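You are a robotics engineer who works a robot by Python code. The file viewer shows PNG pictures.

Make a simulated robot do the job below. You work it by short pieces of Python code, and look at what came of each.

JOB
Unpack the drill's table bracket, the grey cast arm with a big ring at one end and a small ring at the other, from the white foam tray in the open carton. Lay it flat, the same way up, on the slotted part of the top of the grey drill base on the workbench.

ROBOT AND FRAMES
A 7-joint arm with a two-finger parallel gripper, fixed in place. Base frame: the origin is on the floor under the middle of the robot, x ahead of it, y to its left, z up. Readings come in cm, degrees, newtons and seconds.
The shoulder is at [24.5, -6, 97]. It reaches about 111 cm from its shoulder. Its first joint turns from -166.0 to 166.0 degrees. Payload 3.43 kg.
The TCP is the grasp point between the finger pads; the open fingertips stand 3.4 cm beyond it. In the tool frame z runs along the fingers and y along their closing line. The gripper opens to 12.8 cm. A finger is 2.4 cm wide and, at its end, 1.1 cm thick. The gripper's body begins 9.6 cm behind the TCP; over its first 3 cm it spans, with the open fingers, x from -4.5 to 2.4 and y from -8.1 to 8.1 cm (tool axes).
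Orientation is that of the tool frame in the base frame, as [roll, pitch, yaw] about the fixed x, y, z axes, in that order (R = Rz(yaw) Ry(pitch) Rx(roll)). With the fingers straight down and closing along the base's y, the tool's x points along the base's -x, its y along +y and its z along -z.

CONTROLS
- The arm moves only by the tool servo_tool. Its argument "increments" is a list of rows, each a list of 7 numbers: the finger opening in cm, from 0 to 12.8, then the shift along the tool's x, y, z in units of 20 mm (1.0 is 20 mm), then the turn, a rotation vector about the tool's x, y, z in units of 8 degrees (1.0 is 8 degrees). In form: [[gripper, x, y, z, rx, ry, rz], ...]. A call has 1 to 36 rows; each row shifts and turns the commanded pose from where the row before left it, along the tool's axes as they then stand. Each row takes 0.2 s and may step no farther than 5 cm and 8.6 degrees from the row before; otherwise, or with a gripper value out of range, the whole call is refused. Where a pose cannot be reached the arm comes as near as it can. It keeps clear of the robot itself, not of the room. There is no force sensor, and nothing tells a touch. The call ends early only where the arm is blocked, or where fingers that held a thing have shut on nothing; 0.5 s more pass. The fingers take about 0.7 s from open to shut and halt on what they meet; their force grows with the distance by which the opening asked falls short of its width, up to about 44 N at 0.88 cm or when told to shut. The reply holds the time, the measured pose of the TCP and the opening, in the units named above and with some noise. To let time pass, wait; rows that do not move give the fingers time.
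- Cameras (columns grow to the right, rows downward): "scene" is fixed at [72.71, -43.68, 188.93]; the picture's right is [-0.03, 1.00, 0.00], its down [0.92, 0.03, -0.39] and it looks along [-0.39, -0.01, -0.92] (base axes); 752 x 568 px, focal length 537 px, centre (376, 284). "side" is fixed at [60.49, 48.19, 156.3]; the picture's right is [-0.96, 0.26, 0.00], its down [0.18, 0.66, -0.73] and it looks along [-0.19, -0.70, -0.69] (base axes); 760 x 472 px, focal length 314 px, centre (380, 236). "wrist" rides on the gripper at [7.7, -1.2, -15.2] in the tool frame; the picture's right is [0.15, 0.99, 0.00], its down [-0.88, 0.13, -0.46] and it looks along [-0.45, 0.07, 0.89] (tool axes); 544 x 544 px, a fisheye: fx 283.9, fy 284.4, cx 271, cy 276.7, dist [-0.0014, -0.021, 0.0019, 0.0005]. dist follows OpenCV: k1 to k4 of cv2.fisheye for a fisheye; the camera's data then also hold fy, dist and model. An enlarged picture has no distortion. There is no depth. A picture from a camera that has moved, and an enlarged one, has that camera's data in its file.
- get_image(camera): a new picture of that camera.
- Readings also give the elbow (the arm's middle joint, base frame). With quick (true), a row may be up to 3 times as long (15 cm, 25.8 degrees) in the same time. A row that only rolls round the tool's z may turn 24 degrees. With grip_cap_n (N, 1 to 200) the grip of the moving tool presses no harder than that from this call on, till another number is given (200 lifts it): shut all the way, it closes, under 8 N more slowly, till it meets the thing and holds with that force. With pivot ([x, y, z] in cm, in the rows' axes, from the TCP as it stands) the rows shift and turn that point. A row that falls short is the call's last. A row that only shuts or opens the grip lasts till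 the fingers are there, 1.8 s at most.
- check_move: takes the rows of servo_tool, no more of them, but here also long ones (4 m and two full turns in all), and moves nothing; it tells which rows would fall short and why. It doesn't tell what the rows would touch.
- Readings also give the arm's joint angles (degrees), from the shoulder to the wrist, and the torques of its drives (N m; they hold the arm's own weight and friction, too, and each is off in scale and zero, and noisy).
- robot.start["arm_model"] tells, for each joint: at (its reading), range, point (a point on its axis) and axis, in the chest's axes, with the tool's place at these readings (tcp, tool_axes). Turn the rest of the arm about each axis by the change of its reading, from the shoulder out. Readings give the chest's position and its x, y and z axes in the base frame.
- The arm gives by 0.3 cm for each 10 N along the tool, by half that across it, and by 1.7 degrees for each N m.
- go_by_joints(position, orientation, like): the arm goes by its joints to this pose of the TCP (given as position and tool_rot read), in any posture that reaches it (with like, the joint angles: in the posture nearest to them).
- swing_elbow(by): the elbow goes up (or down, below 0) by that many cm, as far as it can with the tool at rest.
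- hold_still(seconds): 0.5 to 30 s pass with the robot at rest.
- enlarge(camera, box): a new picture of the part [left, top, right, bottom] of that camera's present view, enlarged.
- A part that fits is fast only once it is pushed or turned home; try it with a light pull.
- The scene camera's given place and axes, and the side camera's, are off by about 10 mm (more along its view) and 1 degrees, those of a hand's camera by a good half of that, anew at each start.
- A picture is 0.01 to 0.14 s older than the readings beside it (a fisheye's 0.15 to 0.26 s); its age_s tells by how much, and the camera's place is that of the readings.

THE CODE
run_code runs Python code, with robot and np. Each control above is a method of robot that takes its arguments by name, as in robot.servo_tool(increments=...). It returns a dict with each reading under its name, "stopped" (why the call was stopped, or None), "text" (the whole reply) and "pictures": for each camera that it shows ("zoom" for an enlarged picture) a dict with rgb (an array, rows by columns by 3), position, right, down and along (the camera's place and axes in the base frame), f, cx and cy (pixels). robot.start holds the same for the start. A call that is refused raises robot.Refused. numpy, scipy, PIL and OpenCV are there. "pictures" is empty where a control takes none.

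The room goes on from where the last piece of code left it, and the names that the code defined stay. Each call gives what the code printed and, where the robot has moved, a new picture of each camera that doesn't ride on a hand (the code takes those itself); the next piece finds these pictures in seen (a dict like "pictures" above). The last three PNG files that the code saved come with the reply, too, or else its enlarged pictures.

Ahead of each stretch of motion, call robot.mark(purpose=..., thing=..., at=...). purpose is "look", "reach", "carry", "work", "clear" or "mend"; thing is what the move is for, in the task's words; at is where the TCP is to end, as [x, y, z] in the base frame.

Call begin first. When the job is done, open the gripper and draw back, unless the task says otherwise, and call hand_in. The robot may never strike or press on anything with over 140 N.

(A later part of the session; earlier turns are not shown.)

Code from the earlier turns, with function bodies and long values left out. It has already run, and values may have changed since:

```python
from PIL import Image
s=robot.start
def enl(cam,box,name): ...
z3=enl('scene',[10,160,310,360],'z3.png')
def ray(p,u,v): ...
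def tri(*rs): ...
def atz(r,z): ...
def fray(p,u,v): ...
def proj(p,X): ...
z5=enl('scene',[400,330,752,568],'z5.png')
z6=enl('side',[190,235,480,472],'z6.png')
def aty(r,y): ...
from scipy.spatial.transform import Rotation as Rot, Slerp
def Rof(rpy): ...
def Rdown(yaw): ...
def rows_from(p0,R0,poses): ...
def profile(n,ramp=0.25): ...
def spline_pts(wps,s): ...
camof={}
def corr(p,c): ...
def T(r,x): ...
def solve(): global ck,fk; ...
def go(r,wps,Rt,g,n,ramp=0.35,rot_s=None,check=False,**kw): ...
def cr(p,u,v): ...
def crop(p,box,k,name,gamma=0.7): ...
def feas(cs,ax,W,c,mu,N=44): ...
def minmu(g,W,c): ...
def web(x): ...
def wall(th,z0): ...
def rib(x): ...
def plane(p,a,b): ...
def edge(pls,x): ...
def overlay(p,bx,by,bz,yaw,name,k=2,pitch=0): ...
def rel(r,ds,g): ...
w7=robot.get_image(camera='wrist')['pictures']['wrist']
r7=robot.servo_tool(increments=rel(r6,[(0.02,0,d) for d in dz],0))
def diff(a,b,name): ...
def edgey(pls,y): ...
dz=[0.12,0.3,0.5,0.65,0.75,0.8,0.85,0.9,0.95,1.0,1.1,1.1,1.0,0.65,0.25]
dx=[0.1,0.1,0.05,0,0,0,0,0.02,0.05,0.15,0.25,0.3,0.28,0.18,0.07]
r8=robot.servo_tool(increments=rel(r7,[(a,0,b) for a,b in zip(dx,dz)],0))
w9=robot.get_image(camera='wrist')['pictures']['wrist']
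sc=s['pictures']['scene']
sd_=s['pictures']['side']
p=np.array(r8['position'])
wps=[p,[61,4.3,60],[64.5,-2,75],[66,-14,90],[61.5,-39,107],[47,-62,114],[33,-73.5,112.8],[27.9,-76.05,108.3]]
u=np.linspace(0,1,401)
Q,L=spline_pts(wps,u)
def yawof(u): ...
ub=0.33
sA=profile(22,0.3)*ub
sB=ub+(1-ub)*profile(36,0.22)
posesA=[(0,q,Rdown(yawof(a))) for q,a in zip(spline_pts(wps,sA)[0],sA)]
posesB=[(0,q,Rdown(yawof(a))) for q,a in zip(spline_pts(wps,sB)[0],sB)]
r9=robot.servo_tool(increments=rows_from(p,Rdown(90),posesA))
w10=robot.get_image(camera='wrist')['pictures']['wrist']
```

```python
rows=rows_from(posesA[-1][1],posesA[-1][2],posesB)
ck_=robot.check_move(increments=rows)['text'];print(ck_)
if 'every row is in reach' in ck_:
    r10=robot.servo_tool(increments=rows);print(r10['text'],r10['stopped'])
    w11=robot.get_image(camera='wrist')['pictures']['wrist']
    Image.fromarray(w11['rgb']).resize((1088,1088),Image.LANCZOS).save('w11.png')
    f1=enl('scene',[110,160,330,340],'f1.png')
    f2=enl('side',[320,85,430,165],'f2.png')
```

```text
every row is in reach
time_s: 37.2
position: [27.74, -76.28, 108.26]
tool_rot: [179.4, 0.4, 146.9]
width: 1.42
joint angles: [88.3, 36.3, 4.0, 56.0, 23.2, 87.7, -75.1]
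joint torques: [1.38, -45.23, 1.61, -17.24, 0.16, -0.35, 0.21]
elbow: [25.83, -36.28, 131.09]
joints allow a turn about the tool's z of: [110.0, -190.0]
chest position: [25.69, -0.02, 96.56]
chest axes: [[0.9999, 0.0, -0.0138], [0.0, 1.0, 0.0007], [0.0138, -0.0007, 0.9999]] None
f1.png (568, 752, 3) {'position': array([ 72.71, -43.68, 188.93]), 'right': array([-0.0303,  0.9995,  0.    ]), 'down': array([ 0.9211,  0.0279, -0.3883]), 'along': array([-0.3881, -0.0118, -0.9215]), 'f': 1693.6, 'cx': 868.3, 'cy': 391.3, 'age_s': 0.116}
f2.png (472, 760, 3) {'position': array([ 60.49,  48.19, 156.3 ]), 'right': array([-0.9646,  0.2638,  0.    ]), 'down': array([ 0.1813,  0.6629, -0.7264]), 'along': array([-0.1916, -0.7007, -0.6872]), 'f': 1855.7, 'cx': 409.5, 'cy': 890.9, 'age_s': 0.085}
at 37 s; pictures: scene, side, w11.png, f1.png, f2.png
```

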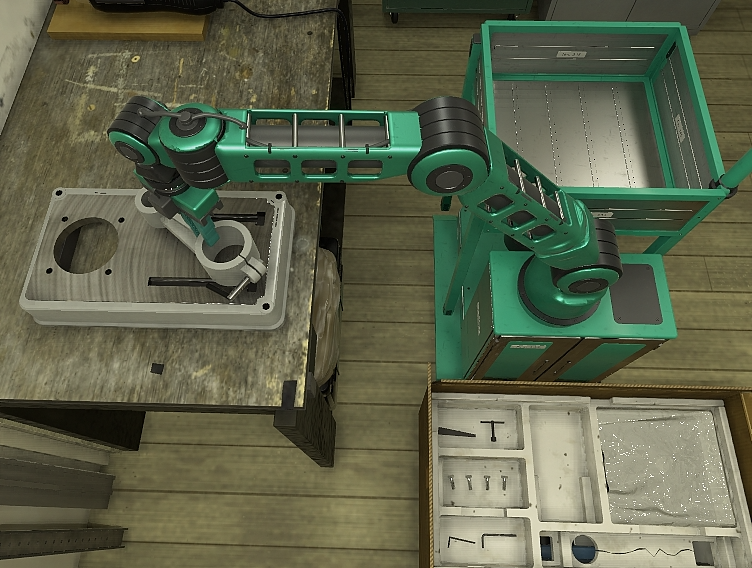

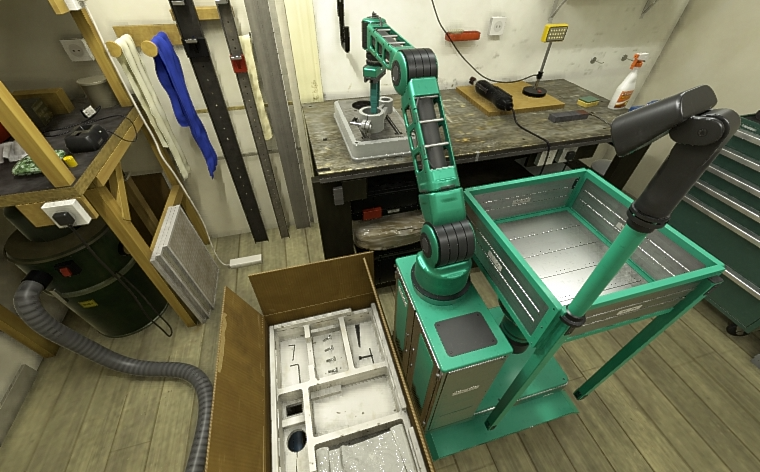

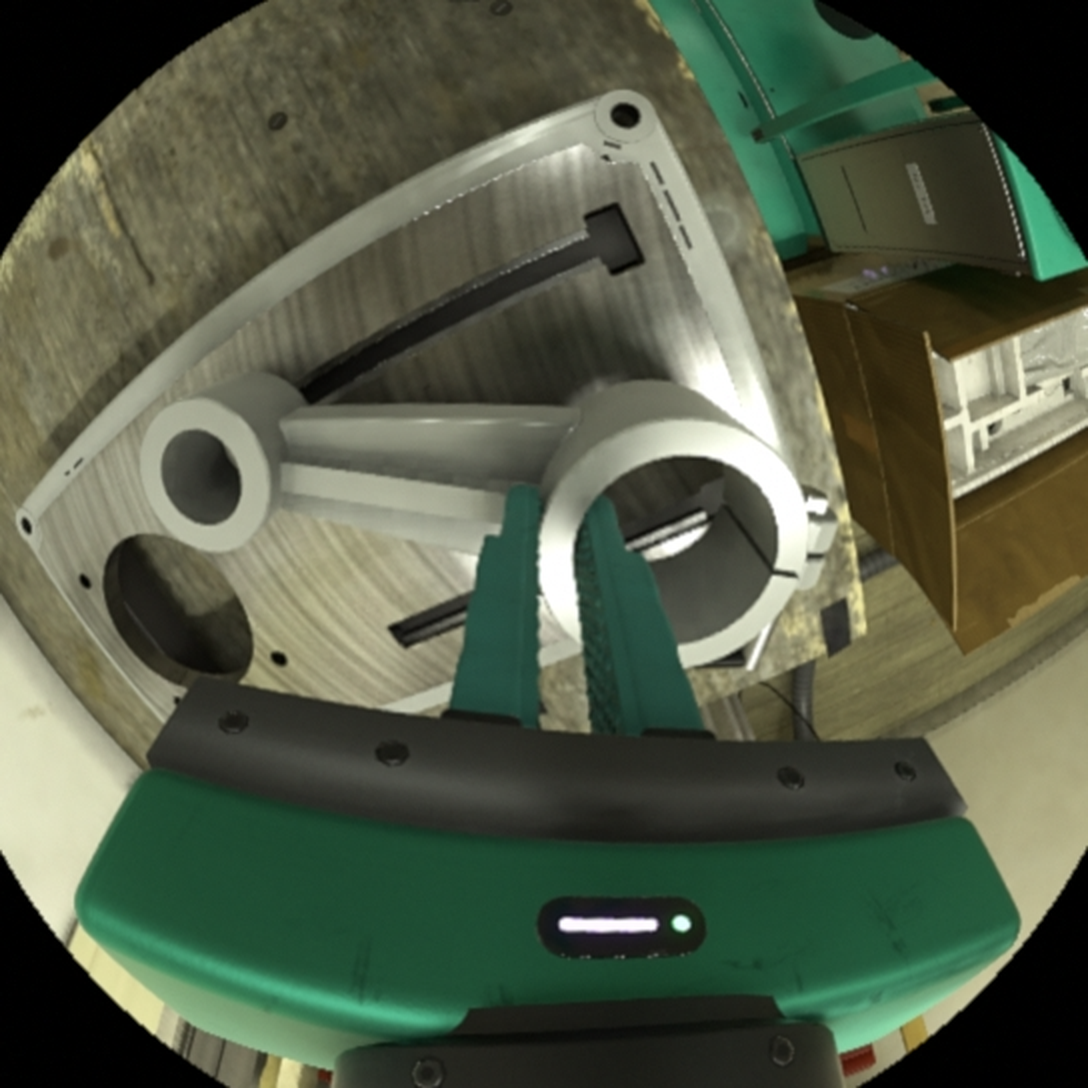

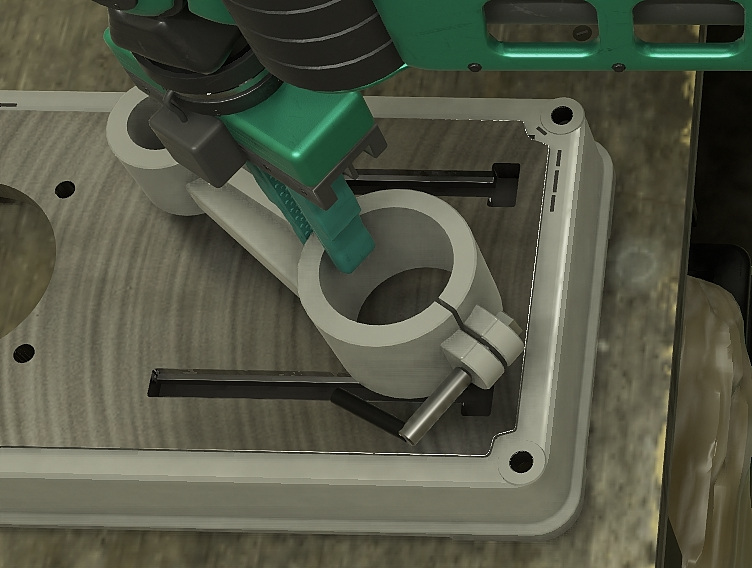

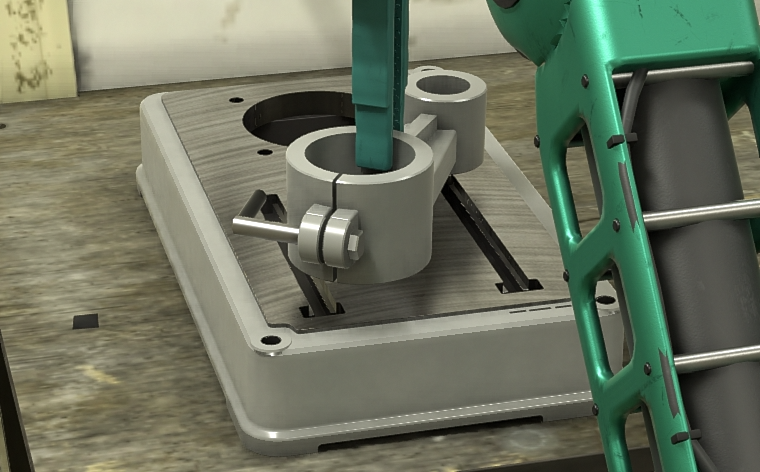

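```python
camof[id(w11)]=2;camof[id(f1)]=0;camof[id(f2)]=1
def t3(a,b,c):
    rs=[]
    if a: rs.append(cr(f1,*a))
    if b: rs.append(cr(f2,*b))
    if c: rs.append(cr(w11,c[0]/2,c[1]/2))
    return tri(*rs),(tri(*rs[:2])[0] if len(rs)>2 else None)
for k,v in {'slit to':((455,314),(334,181),(797,574)),'slit ti':((437,299),(340,173),(773,571)),
's2a':((152,369),(276,194),(388,628)),'s2b':((147,396),(253,196),(404,648)),'T1a':((520,163),(544,289),(616,203)),'T1b':((516,207),(501,294),(644,261)),
'h4':((24,353),(265,152),(279,659)),'corner':((562,115),(605,300),(625,115))}.items(): print(k,t3(*v))
X=t3((455,314),(334,181),None)[0][0]
print('slit bottom outer',aty(cr(f2,334,281),X[1]),aty(cr(f2,334,181),X[1]))
```

```text
slit to ((array([ 32.92, -68.52, 106.79]), [0.13, 0.11, 0.08]), array([ 33.  , -68.37, 106.94]))
slit ti ((array([ 32.21, -69.5 , 106.94]), [0.03, 0.05, 0.04]), array([ 32.25, -69.45, 107.  ]))
s2a ((array([ 32.81, -88.74,  97.77]), [0.05, 0.06, 0.05]), array([ 32.75, -88.84,  97.68]))
s2b ((array([ 34.53, -88.73,  97.74]), [0.03, 0.03, 0.05]), array([ 34.55, -88.75,  97.76]))
T1a ((array([ 18.03, -68.38,  97.72]), [0.04, 0.04, 0.07]), array([ 18.02, -68.34,  97.74]))
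T1b ((array([ 21.11, -68.34,  97.69]), [0.1, 0.08, 0.08]), array([ 21.22, -68.21,  97.82]))
h4 ((array([ 31.92, -96.78,  97.75]), [0.03, 0.03, 0.06]), array([ 31.91, -96.76,  97.72]))
corner ((array([ 14.25, -66.12,  97.49]), [0.02, 0.01, 0.01]), array([ 14.27, -66.1 ,  97.51]))
slit bottom outer [ 33.1  -68.37 100.14] [ 32.93 -68.37 106.97]
at 37 s; pictures: none, as the robot has not moved
```

```python
p=np.array(r10['position']);R=Rof(r10['tool_rot']);tgt=np.array([27.9,-76.3,105.66])
fr=np.cumsum([0.2,0.45,0.55,0.5,0.35,0.25,0.17,0.13]);fr/=fr[-1]
sl=Slerp([0,1],Rot.concatenate([R,Rdown(-33)]))
rows=rows_from(p,R,[(0,p+(tgt-p)*np.array([min(1,a*1.4),min(1,a*1.4),a]),sl(min(1,a*1.4))) for a in fr])
r11=robot.servo_tool(increments=rows);print(r11['text'],r11['stopped'])
w12=robot.get_image(camera='wrist')['pictures']['wrist']
Image.fromarray(w12['rgb']).resize((1088,1088),Image.LANCZOS).save('w12.png')
f3=enl('side',[340,95,410,155],'f3.png')
```

```text
time_s: 39.0
position: [28.0, -76.25, 106.26]
tool_rot: [-179.8, -0.2, 146.9]
width: 1.42
joint angles: [88.3, 35.9, 4.9, 59.7, 23.4, 83.9, -74.5]
joint torques: [2.33, -34.1, 0.05, -10.56, 0.48, -0.69, 0.23]
elbow: [25.71, -36.42, 131.53]
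joints allow a turn about the tool's z of: [310.0, -200.0]
chest position: [25.68, 0.01, 96.56]
chest axes: [[0.9999, 0.0, -0.0137], [0.0, 1.0, 0.0003], [0.0137, -0.0003, 0.9999]] None
f3.png (472, 760, 3) {'position': array([ 60.49,  48.19, 156.3 ]), 'right': array([-0.9646,  0.2638,  0.    ]), 'down': array([ 0.1813,  0.6629, -0.7264]), 'along': array([-0.1916, -0.7007, -0.6872]), 'f': 2474.3, 'cx': 419.3, 'cy': 1109.2, 'age_s': 0.088}
at 39 s; pictures: scene, side, w12.png, f3.png
```

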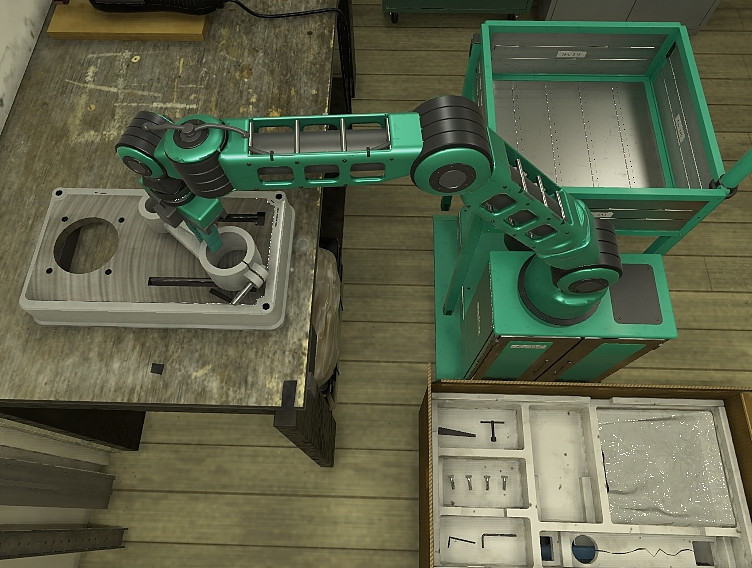

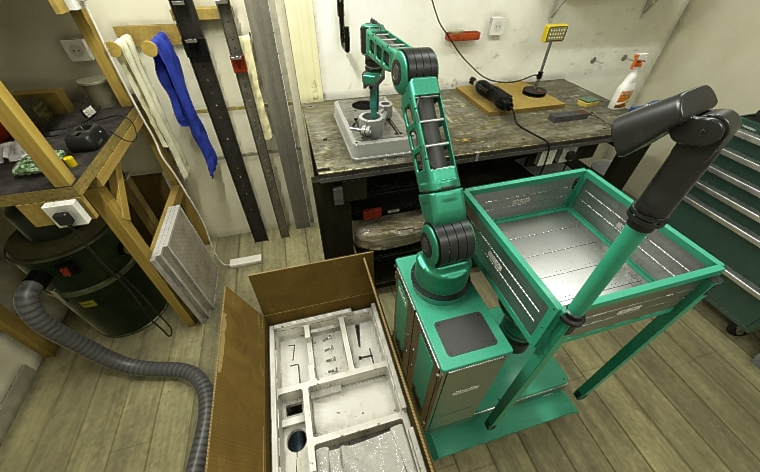

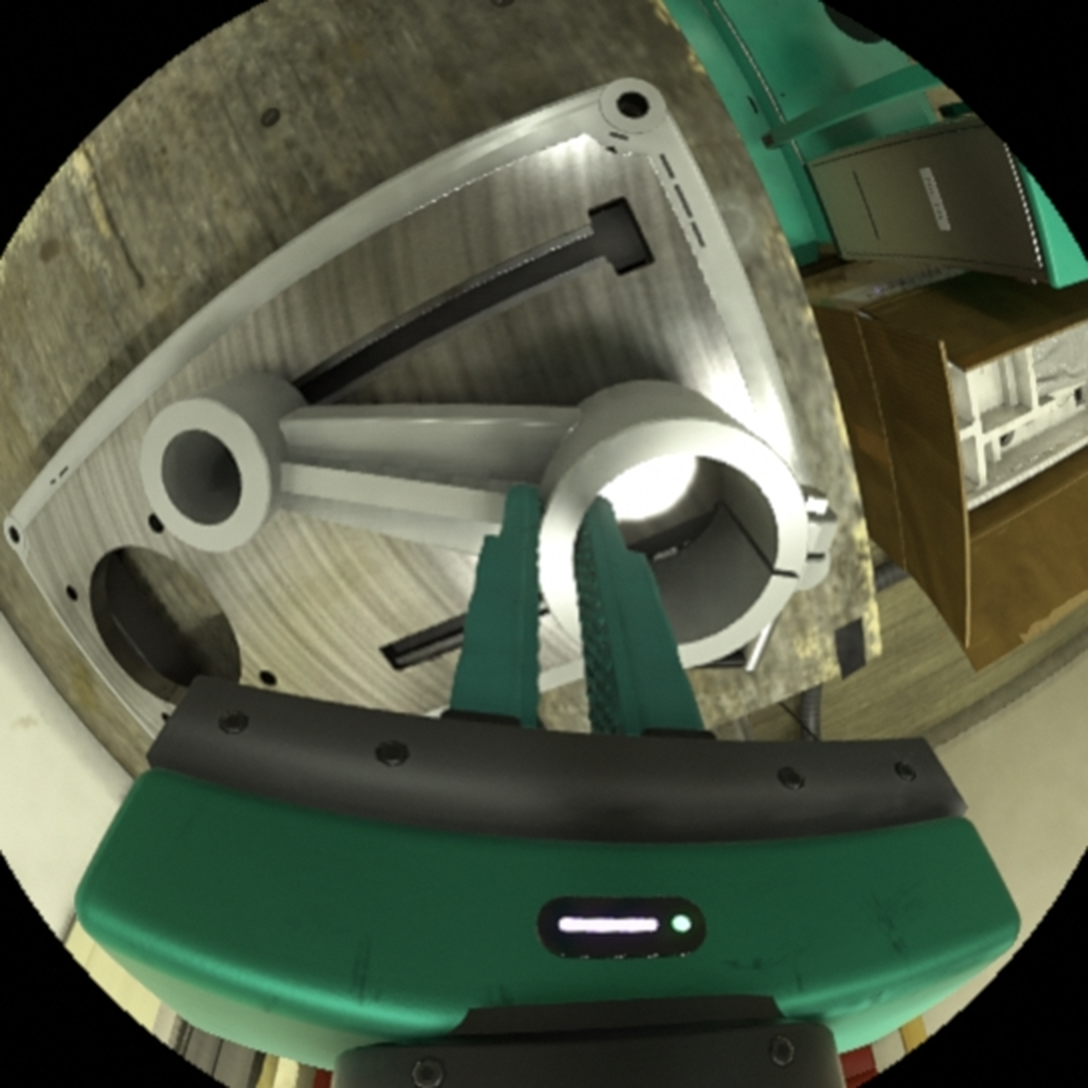

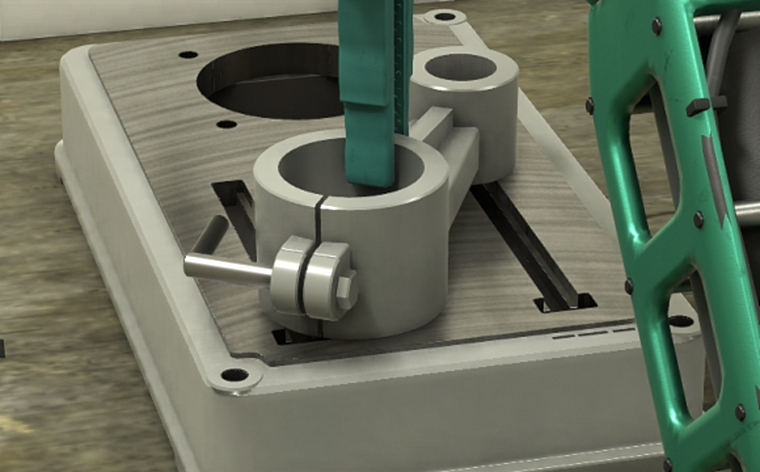

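```python
camof[id(w12)]=2;camof[id(f3)]=1
f4=enl('scene',[125,180,295,320],'f4.png');camof[id(f4)]=0
X=tri(cr(f3,318,206),cr(w12,797/2,574/2));print(X)
print(aty(cr(f3,320,337),X[0][1]))
print('slit bottom in wrist, at plate height',atz(cr(w12,723/2,505/2),97.73),'slit top inner',tri(cr(f3,327,196),cr(w12,773/2,571/2)))
print('s2a',tri(cr(f1,152,369),cr(f2,276,194),cr(w12,379/2,647/2)),'T1a',tri(cr(f1,520,163),cr(f2,544,289),cr(w12,624/2,197/2)))
```

```text
f4.png (568, 752, 3) {'position': array([ 72.71, -43.68, 188.93]), 'right': array([-0.0303,  0.9995,  0.    ]), 'down': array([ 0.9211,  0.0279, -0.3883]), 'along': array([-0.3881, -0.0118, -0.9215]), 'f': 2177.5, 'cx': 1049.5, 'cy': 421.9, 'age_s': 0.052}
(array([ 32.94, -68.55, 104.7 ]), [0.04, 0.04])
[ 33.03 -68.55  97.83]
slit bottom in wrist, at plate height [ 32.65 -69.44  97.73] slit top inner (array([ 32.29, -69.44, 104.78]), [0.01, 0.01])
s2a (array([ 32.78, -88.79,  97.72]), [0.03, 0.03, 0.03]) T1a (array([ 18.02, -68.38,  97.71]), [0.03, 0.02, 0.05])
at 39 s; pictures: f4.png
```

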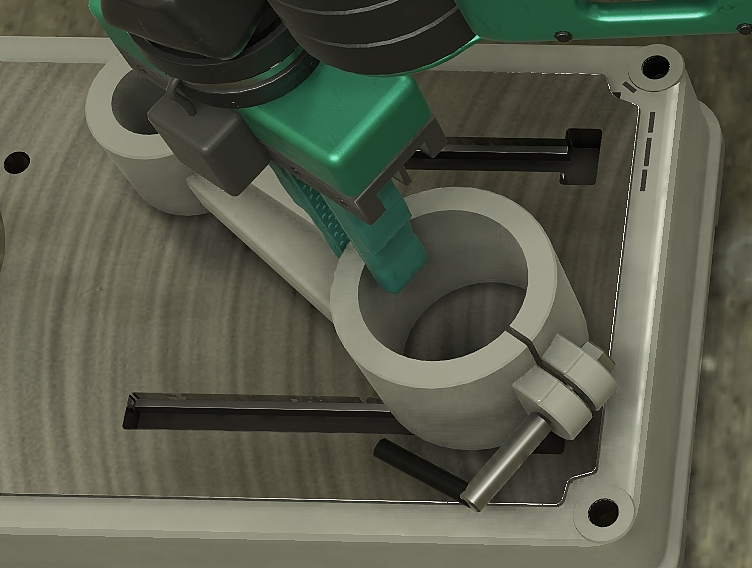

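```python
robot.mark(purpose='clear',thing="the drill's table bracket",at=[26.0,-72.0,125.0])
pts,L=spline_pts([[0,0,0],[0,0,4],[-0.3,0.6,10],[-2,4.2,19]],profile(10,0.35))
ds=[(0,0,0.3),(0,0,0.2),(0,0,0),(0,0,0)]+list(np.diff(np.vstack([[0,0,0],pts]),axis=0))
r12=robot.servo_tool(increments=rel(r11,ds,3.8));print(r12['text'],r12['stopped'])
w13=robot.get_image(camera='wrist')['pictures']['wrist']
f5=enl('scene',[10,160,310,360],'f5.png')
f6=enl('side',[340,95,410,155],'f6.png')
f7=enl('scene',[400,330,752,568],'f7.png')
```

```text
time_s: 42.5
position: [26.03, -71.89, 124.98]
tool_rot: [-179.6, -0.1, 147.0]
width: 3.82
joint angles: [86.1, 36.0, -7.5, 32.2, 12.8, 112.4, -71.1]
joint torques: [1.03, -29.19, 0.48, -7.59, 0.25, -0.13, 0.2]
elbow: [26.19, -36.33, 131.33]
joints allow a turn about the tool's z of: [50.0, -140.0]
chest position: [25.67, 0.03, 96.57]
chest axes: [[0.9999, 0.0, -0.0136], [0.0, 1.0, 0.0001], [0.0136, -0.0001, 0.9999]] None
f5.png (568, 752, 3) {'position': array([ 72.71, -43.68, 188.93]), 'right': array([-0.0303,  0.9995,  0.    ]), 'down': array([ 0.9211,  0.0279, -0.3883]), 'along': array([-0.3881, -0.0118, -0.9215]), 'f': 1345.3, 'cx': 917.4, 'cy': 344.2, 'age_s': 0.09}
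f6.png (472, 760, 3) {'position': array([ 60.49,  48.19, 156.3 ]), 'right': array([-0.9646,  0.2638,  0.    ]), 'down': array([ 0.1813,  0.6629, -0.7264]), 'along': array([-0.1916, -0.7007, -0.6872]), 'f': 2474.3, 'cx': 419.3, 'cy': 1109.2, 'age_s': 0.059}
f7.png (568, 752, 3) {'position': array([ 72.71, -43.68, 188.93]), 'right': array([-0.0303,  0.9995,  0.    ]), 'down': array([ 0.9211,  0.0279, -0.3883]), 'along': array([-0.3881, -0.0118, -0.9215]), 'f': 1146.6, 'cx': -51.3, 'cy': -38.7, 'age_s': 0.09}
at 43 s; pictures: scene, side, f5.png, f6.png, f7.png
```

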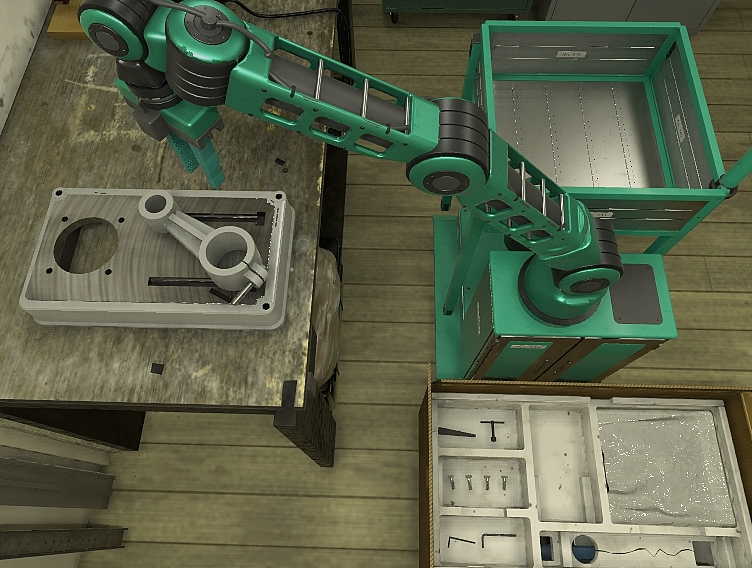

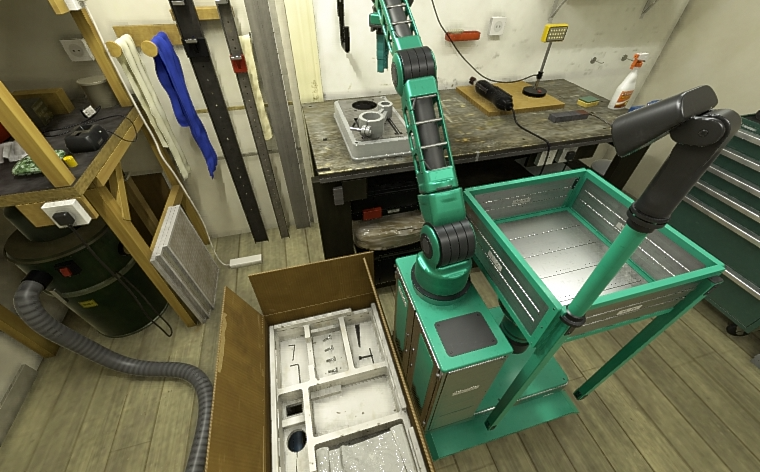

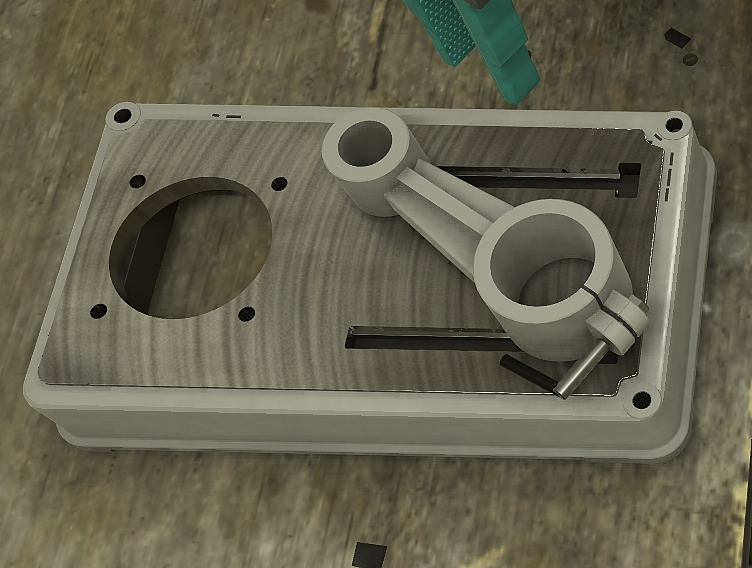

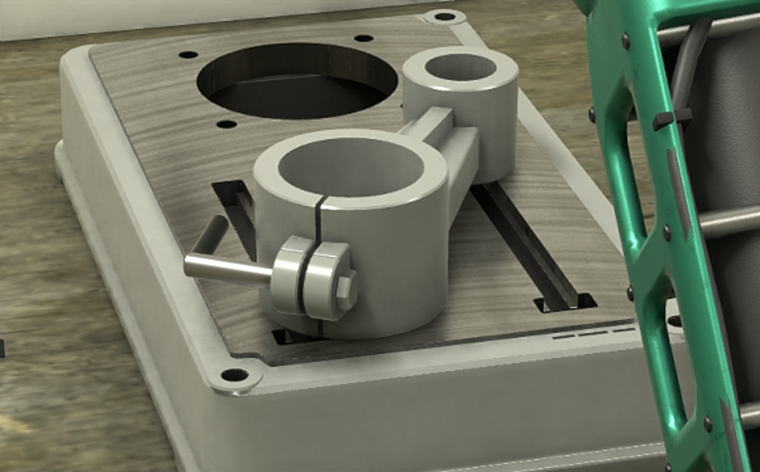

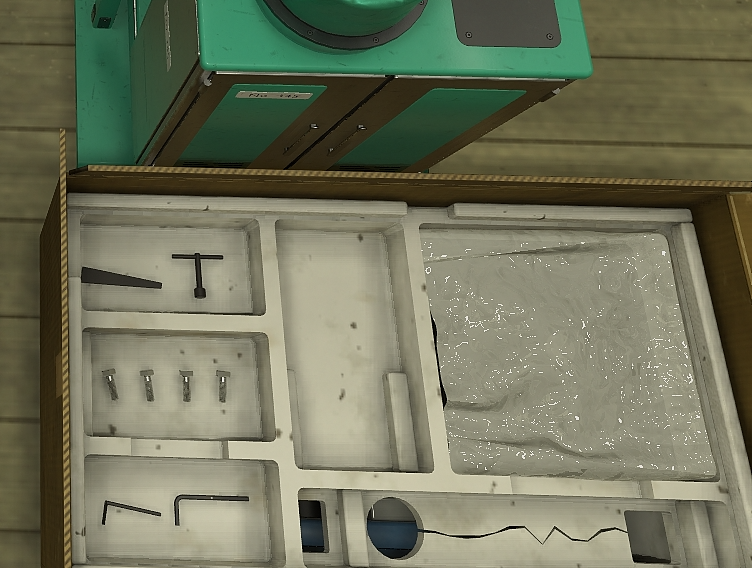

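Request:
hand_in()

```text
Handed in.
```

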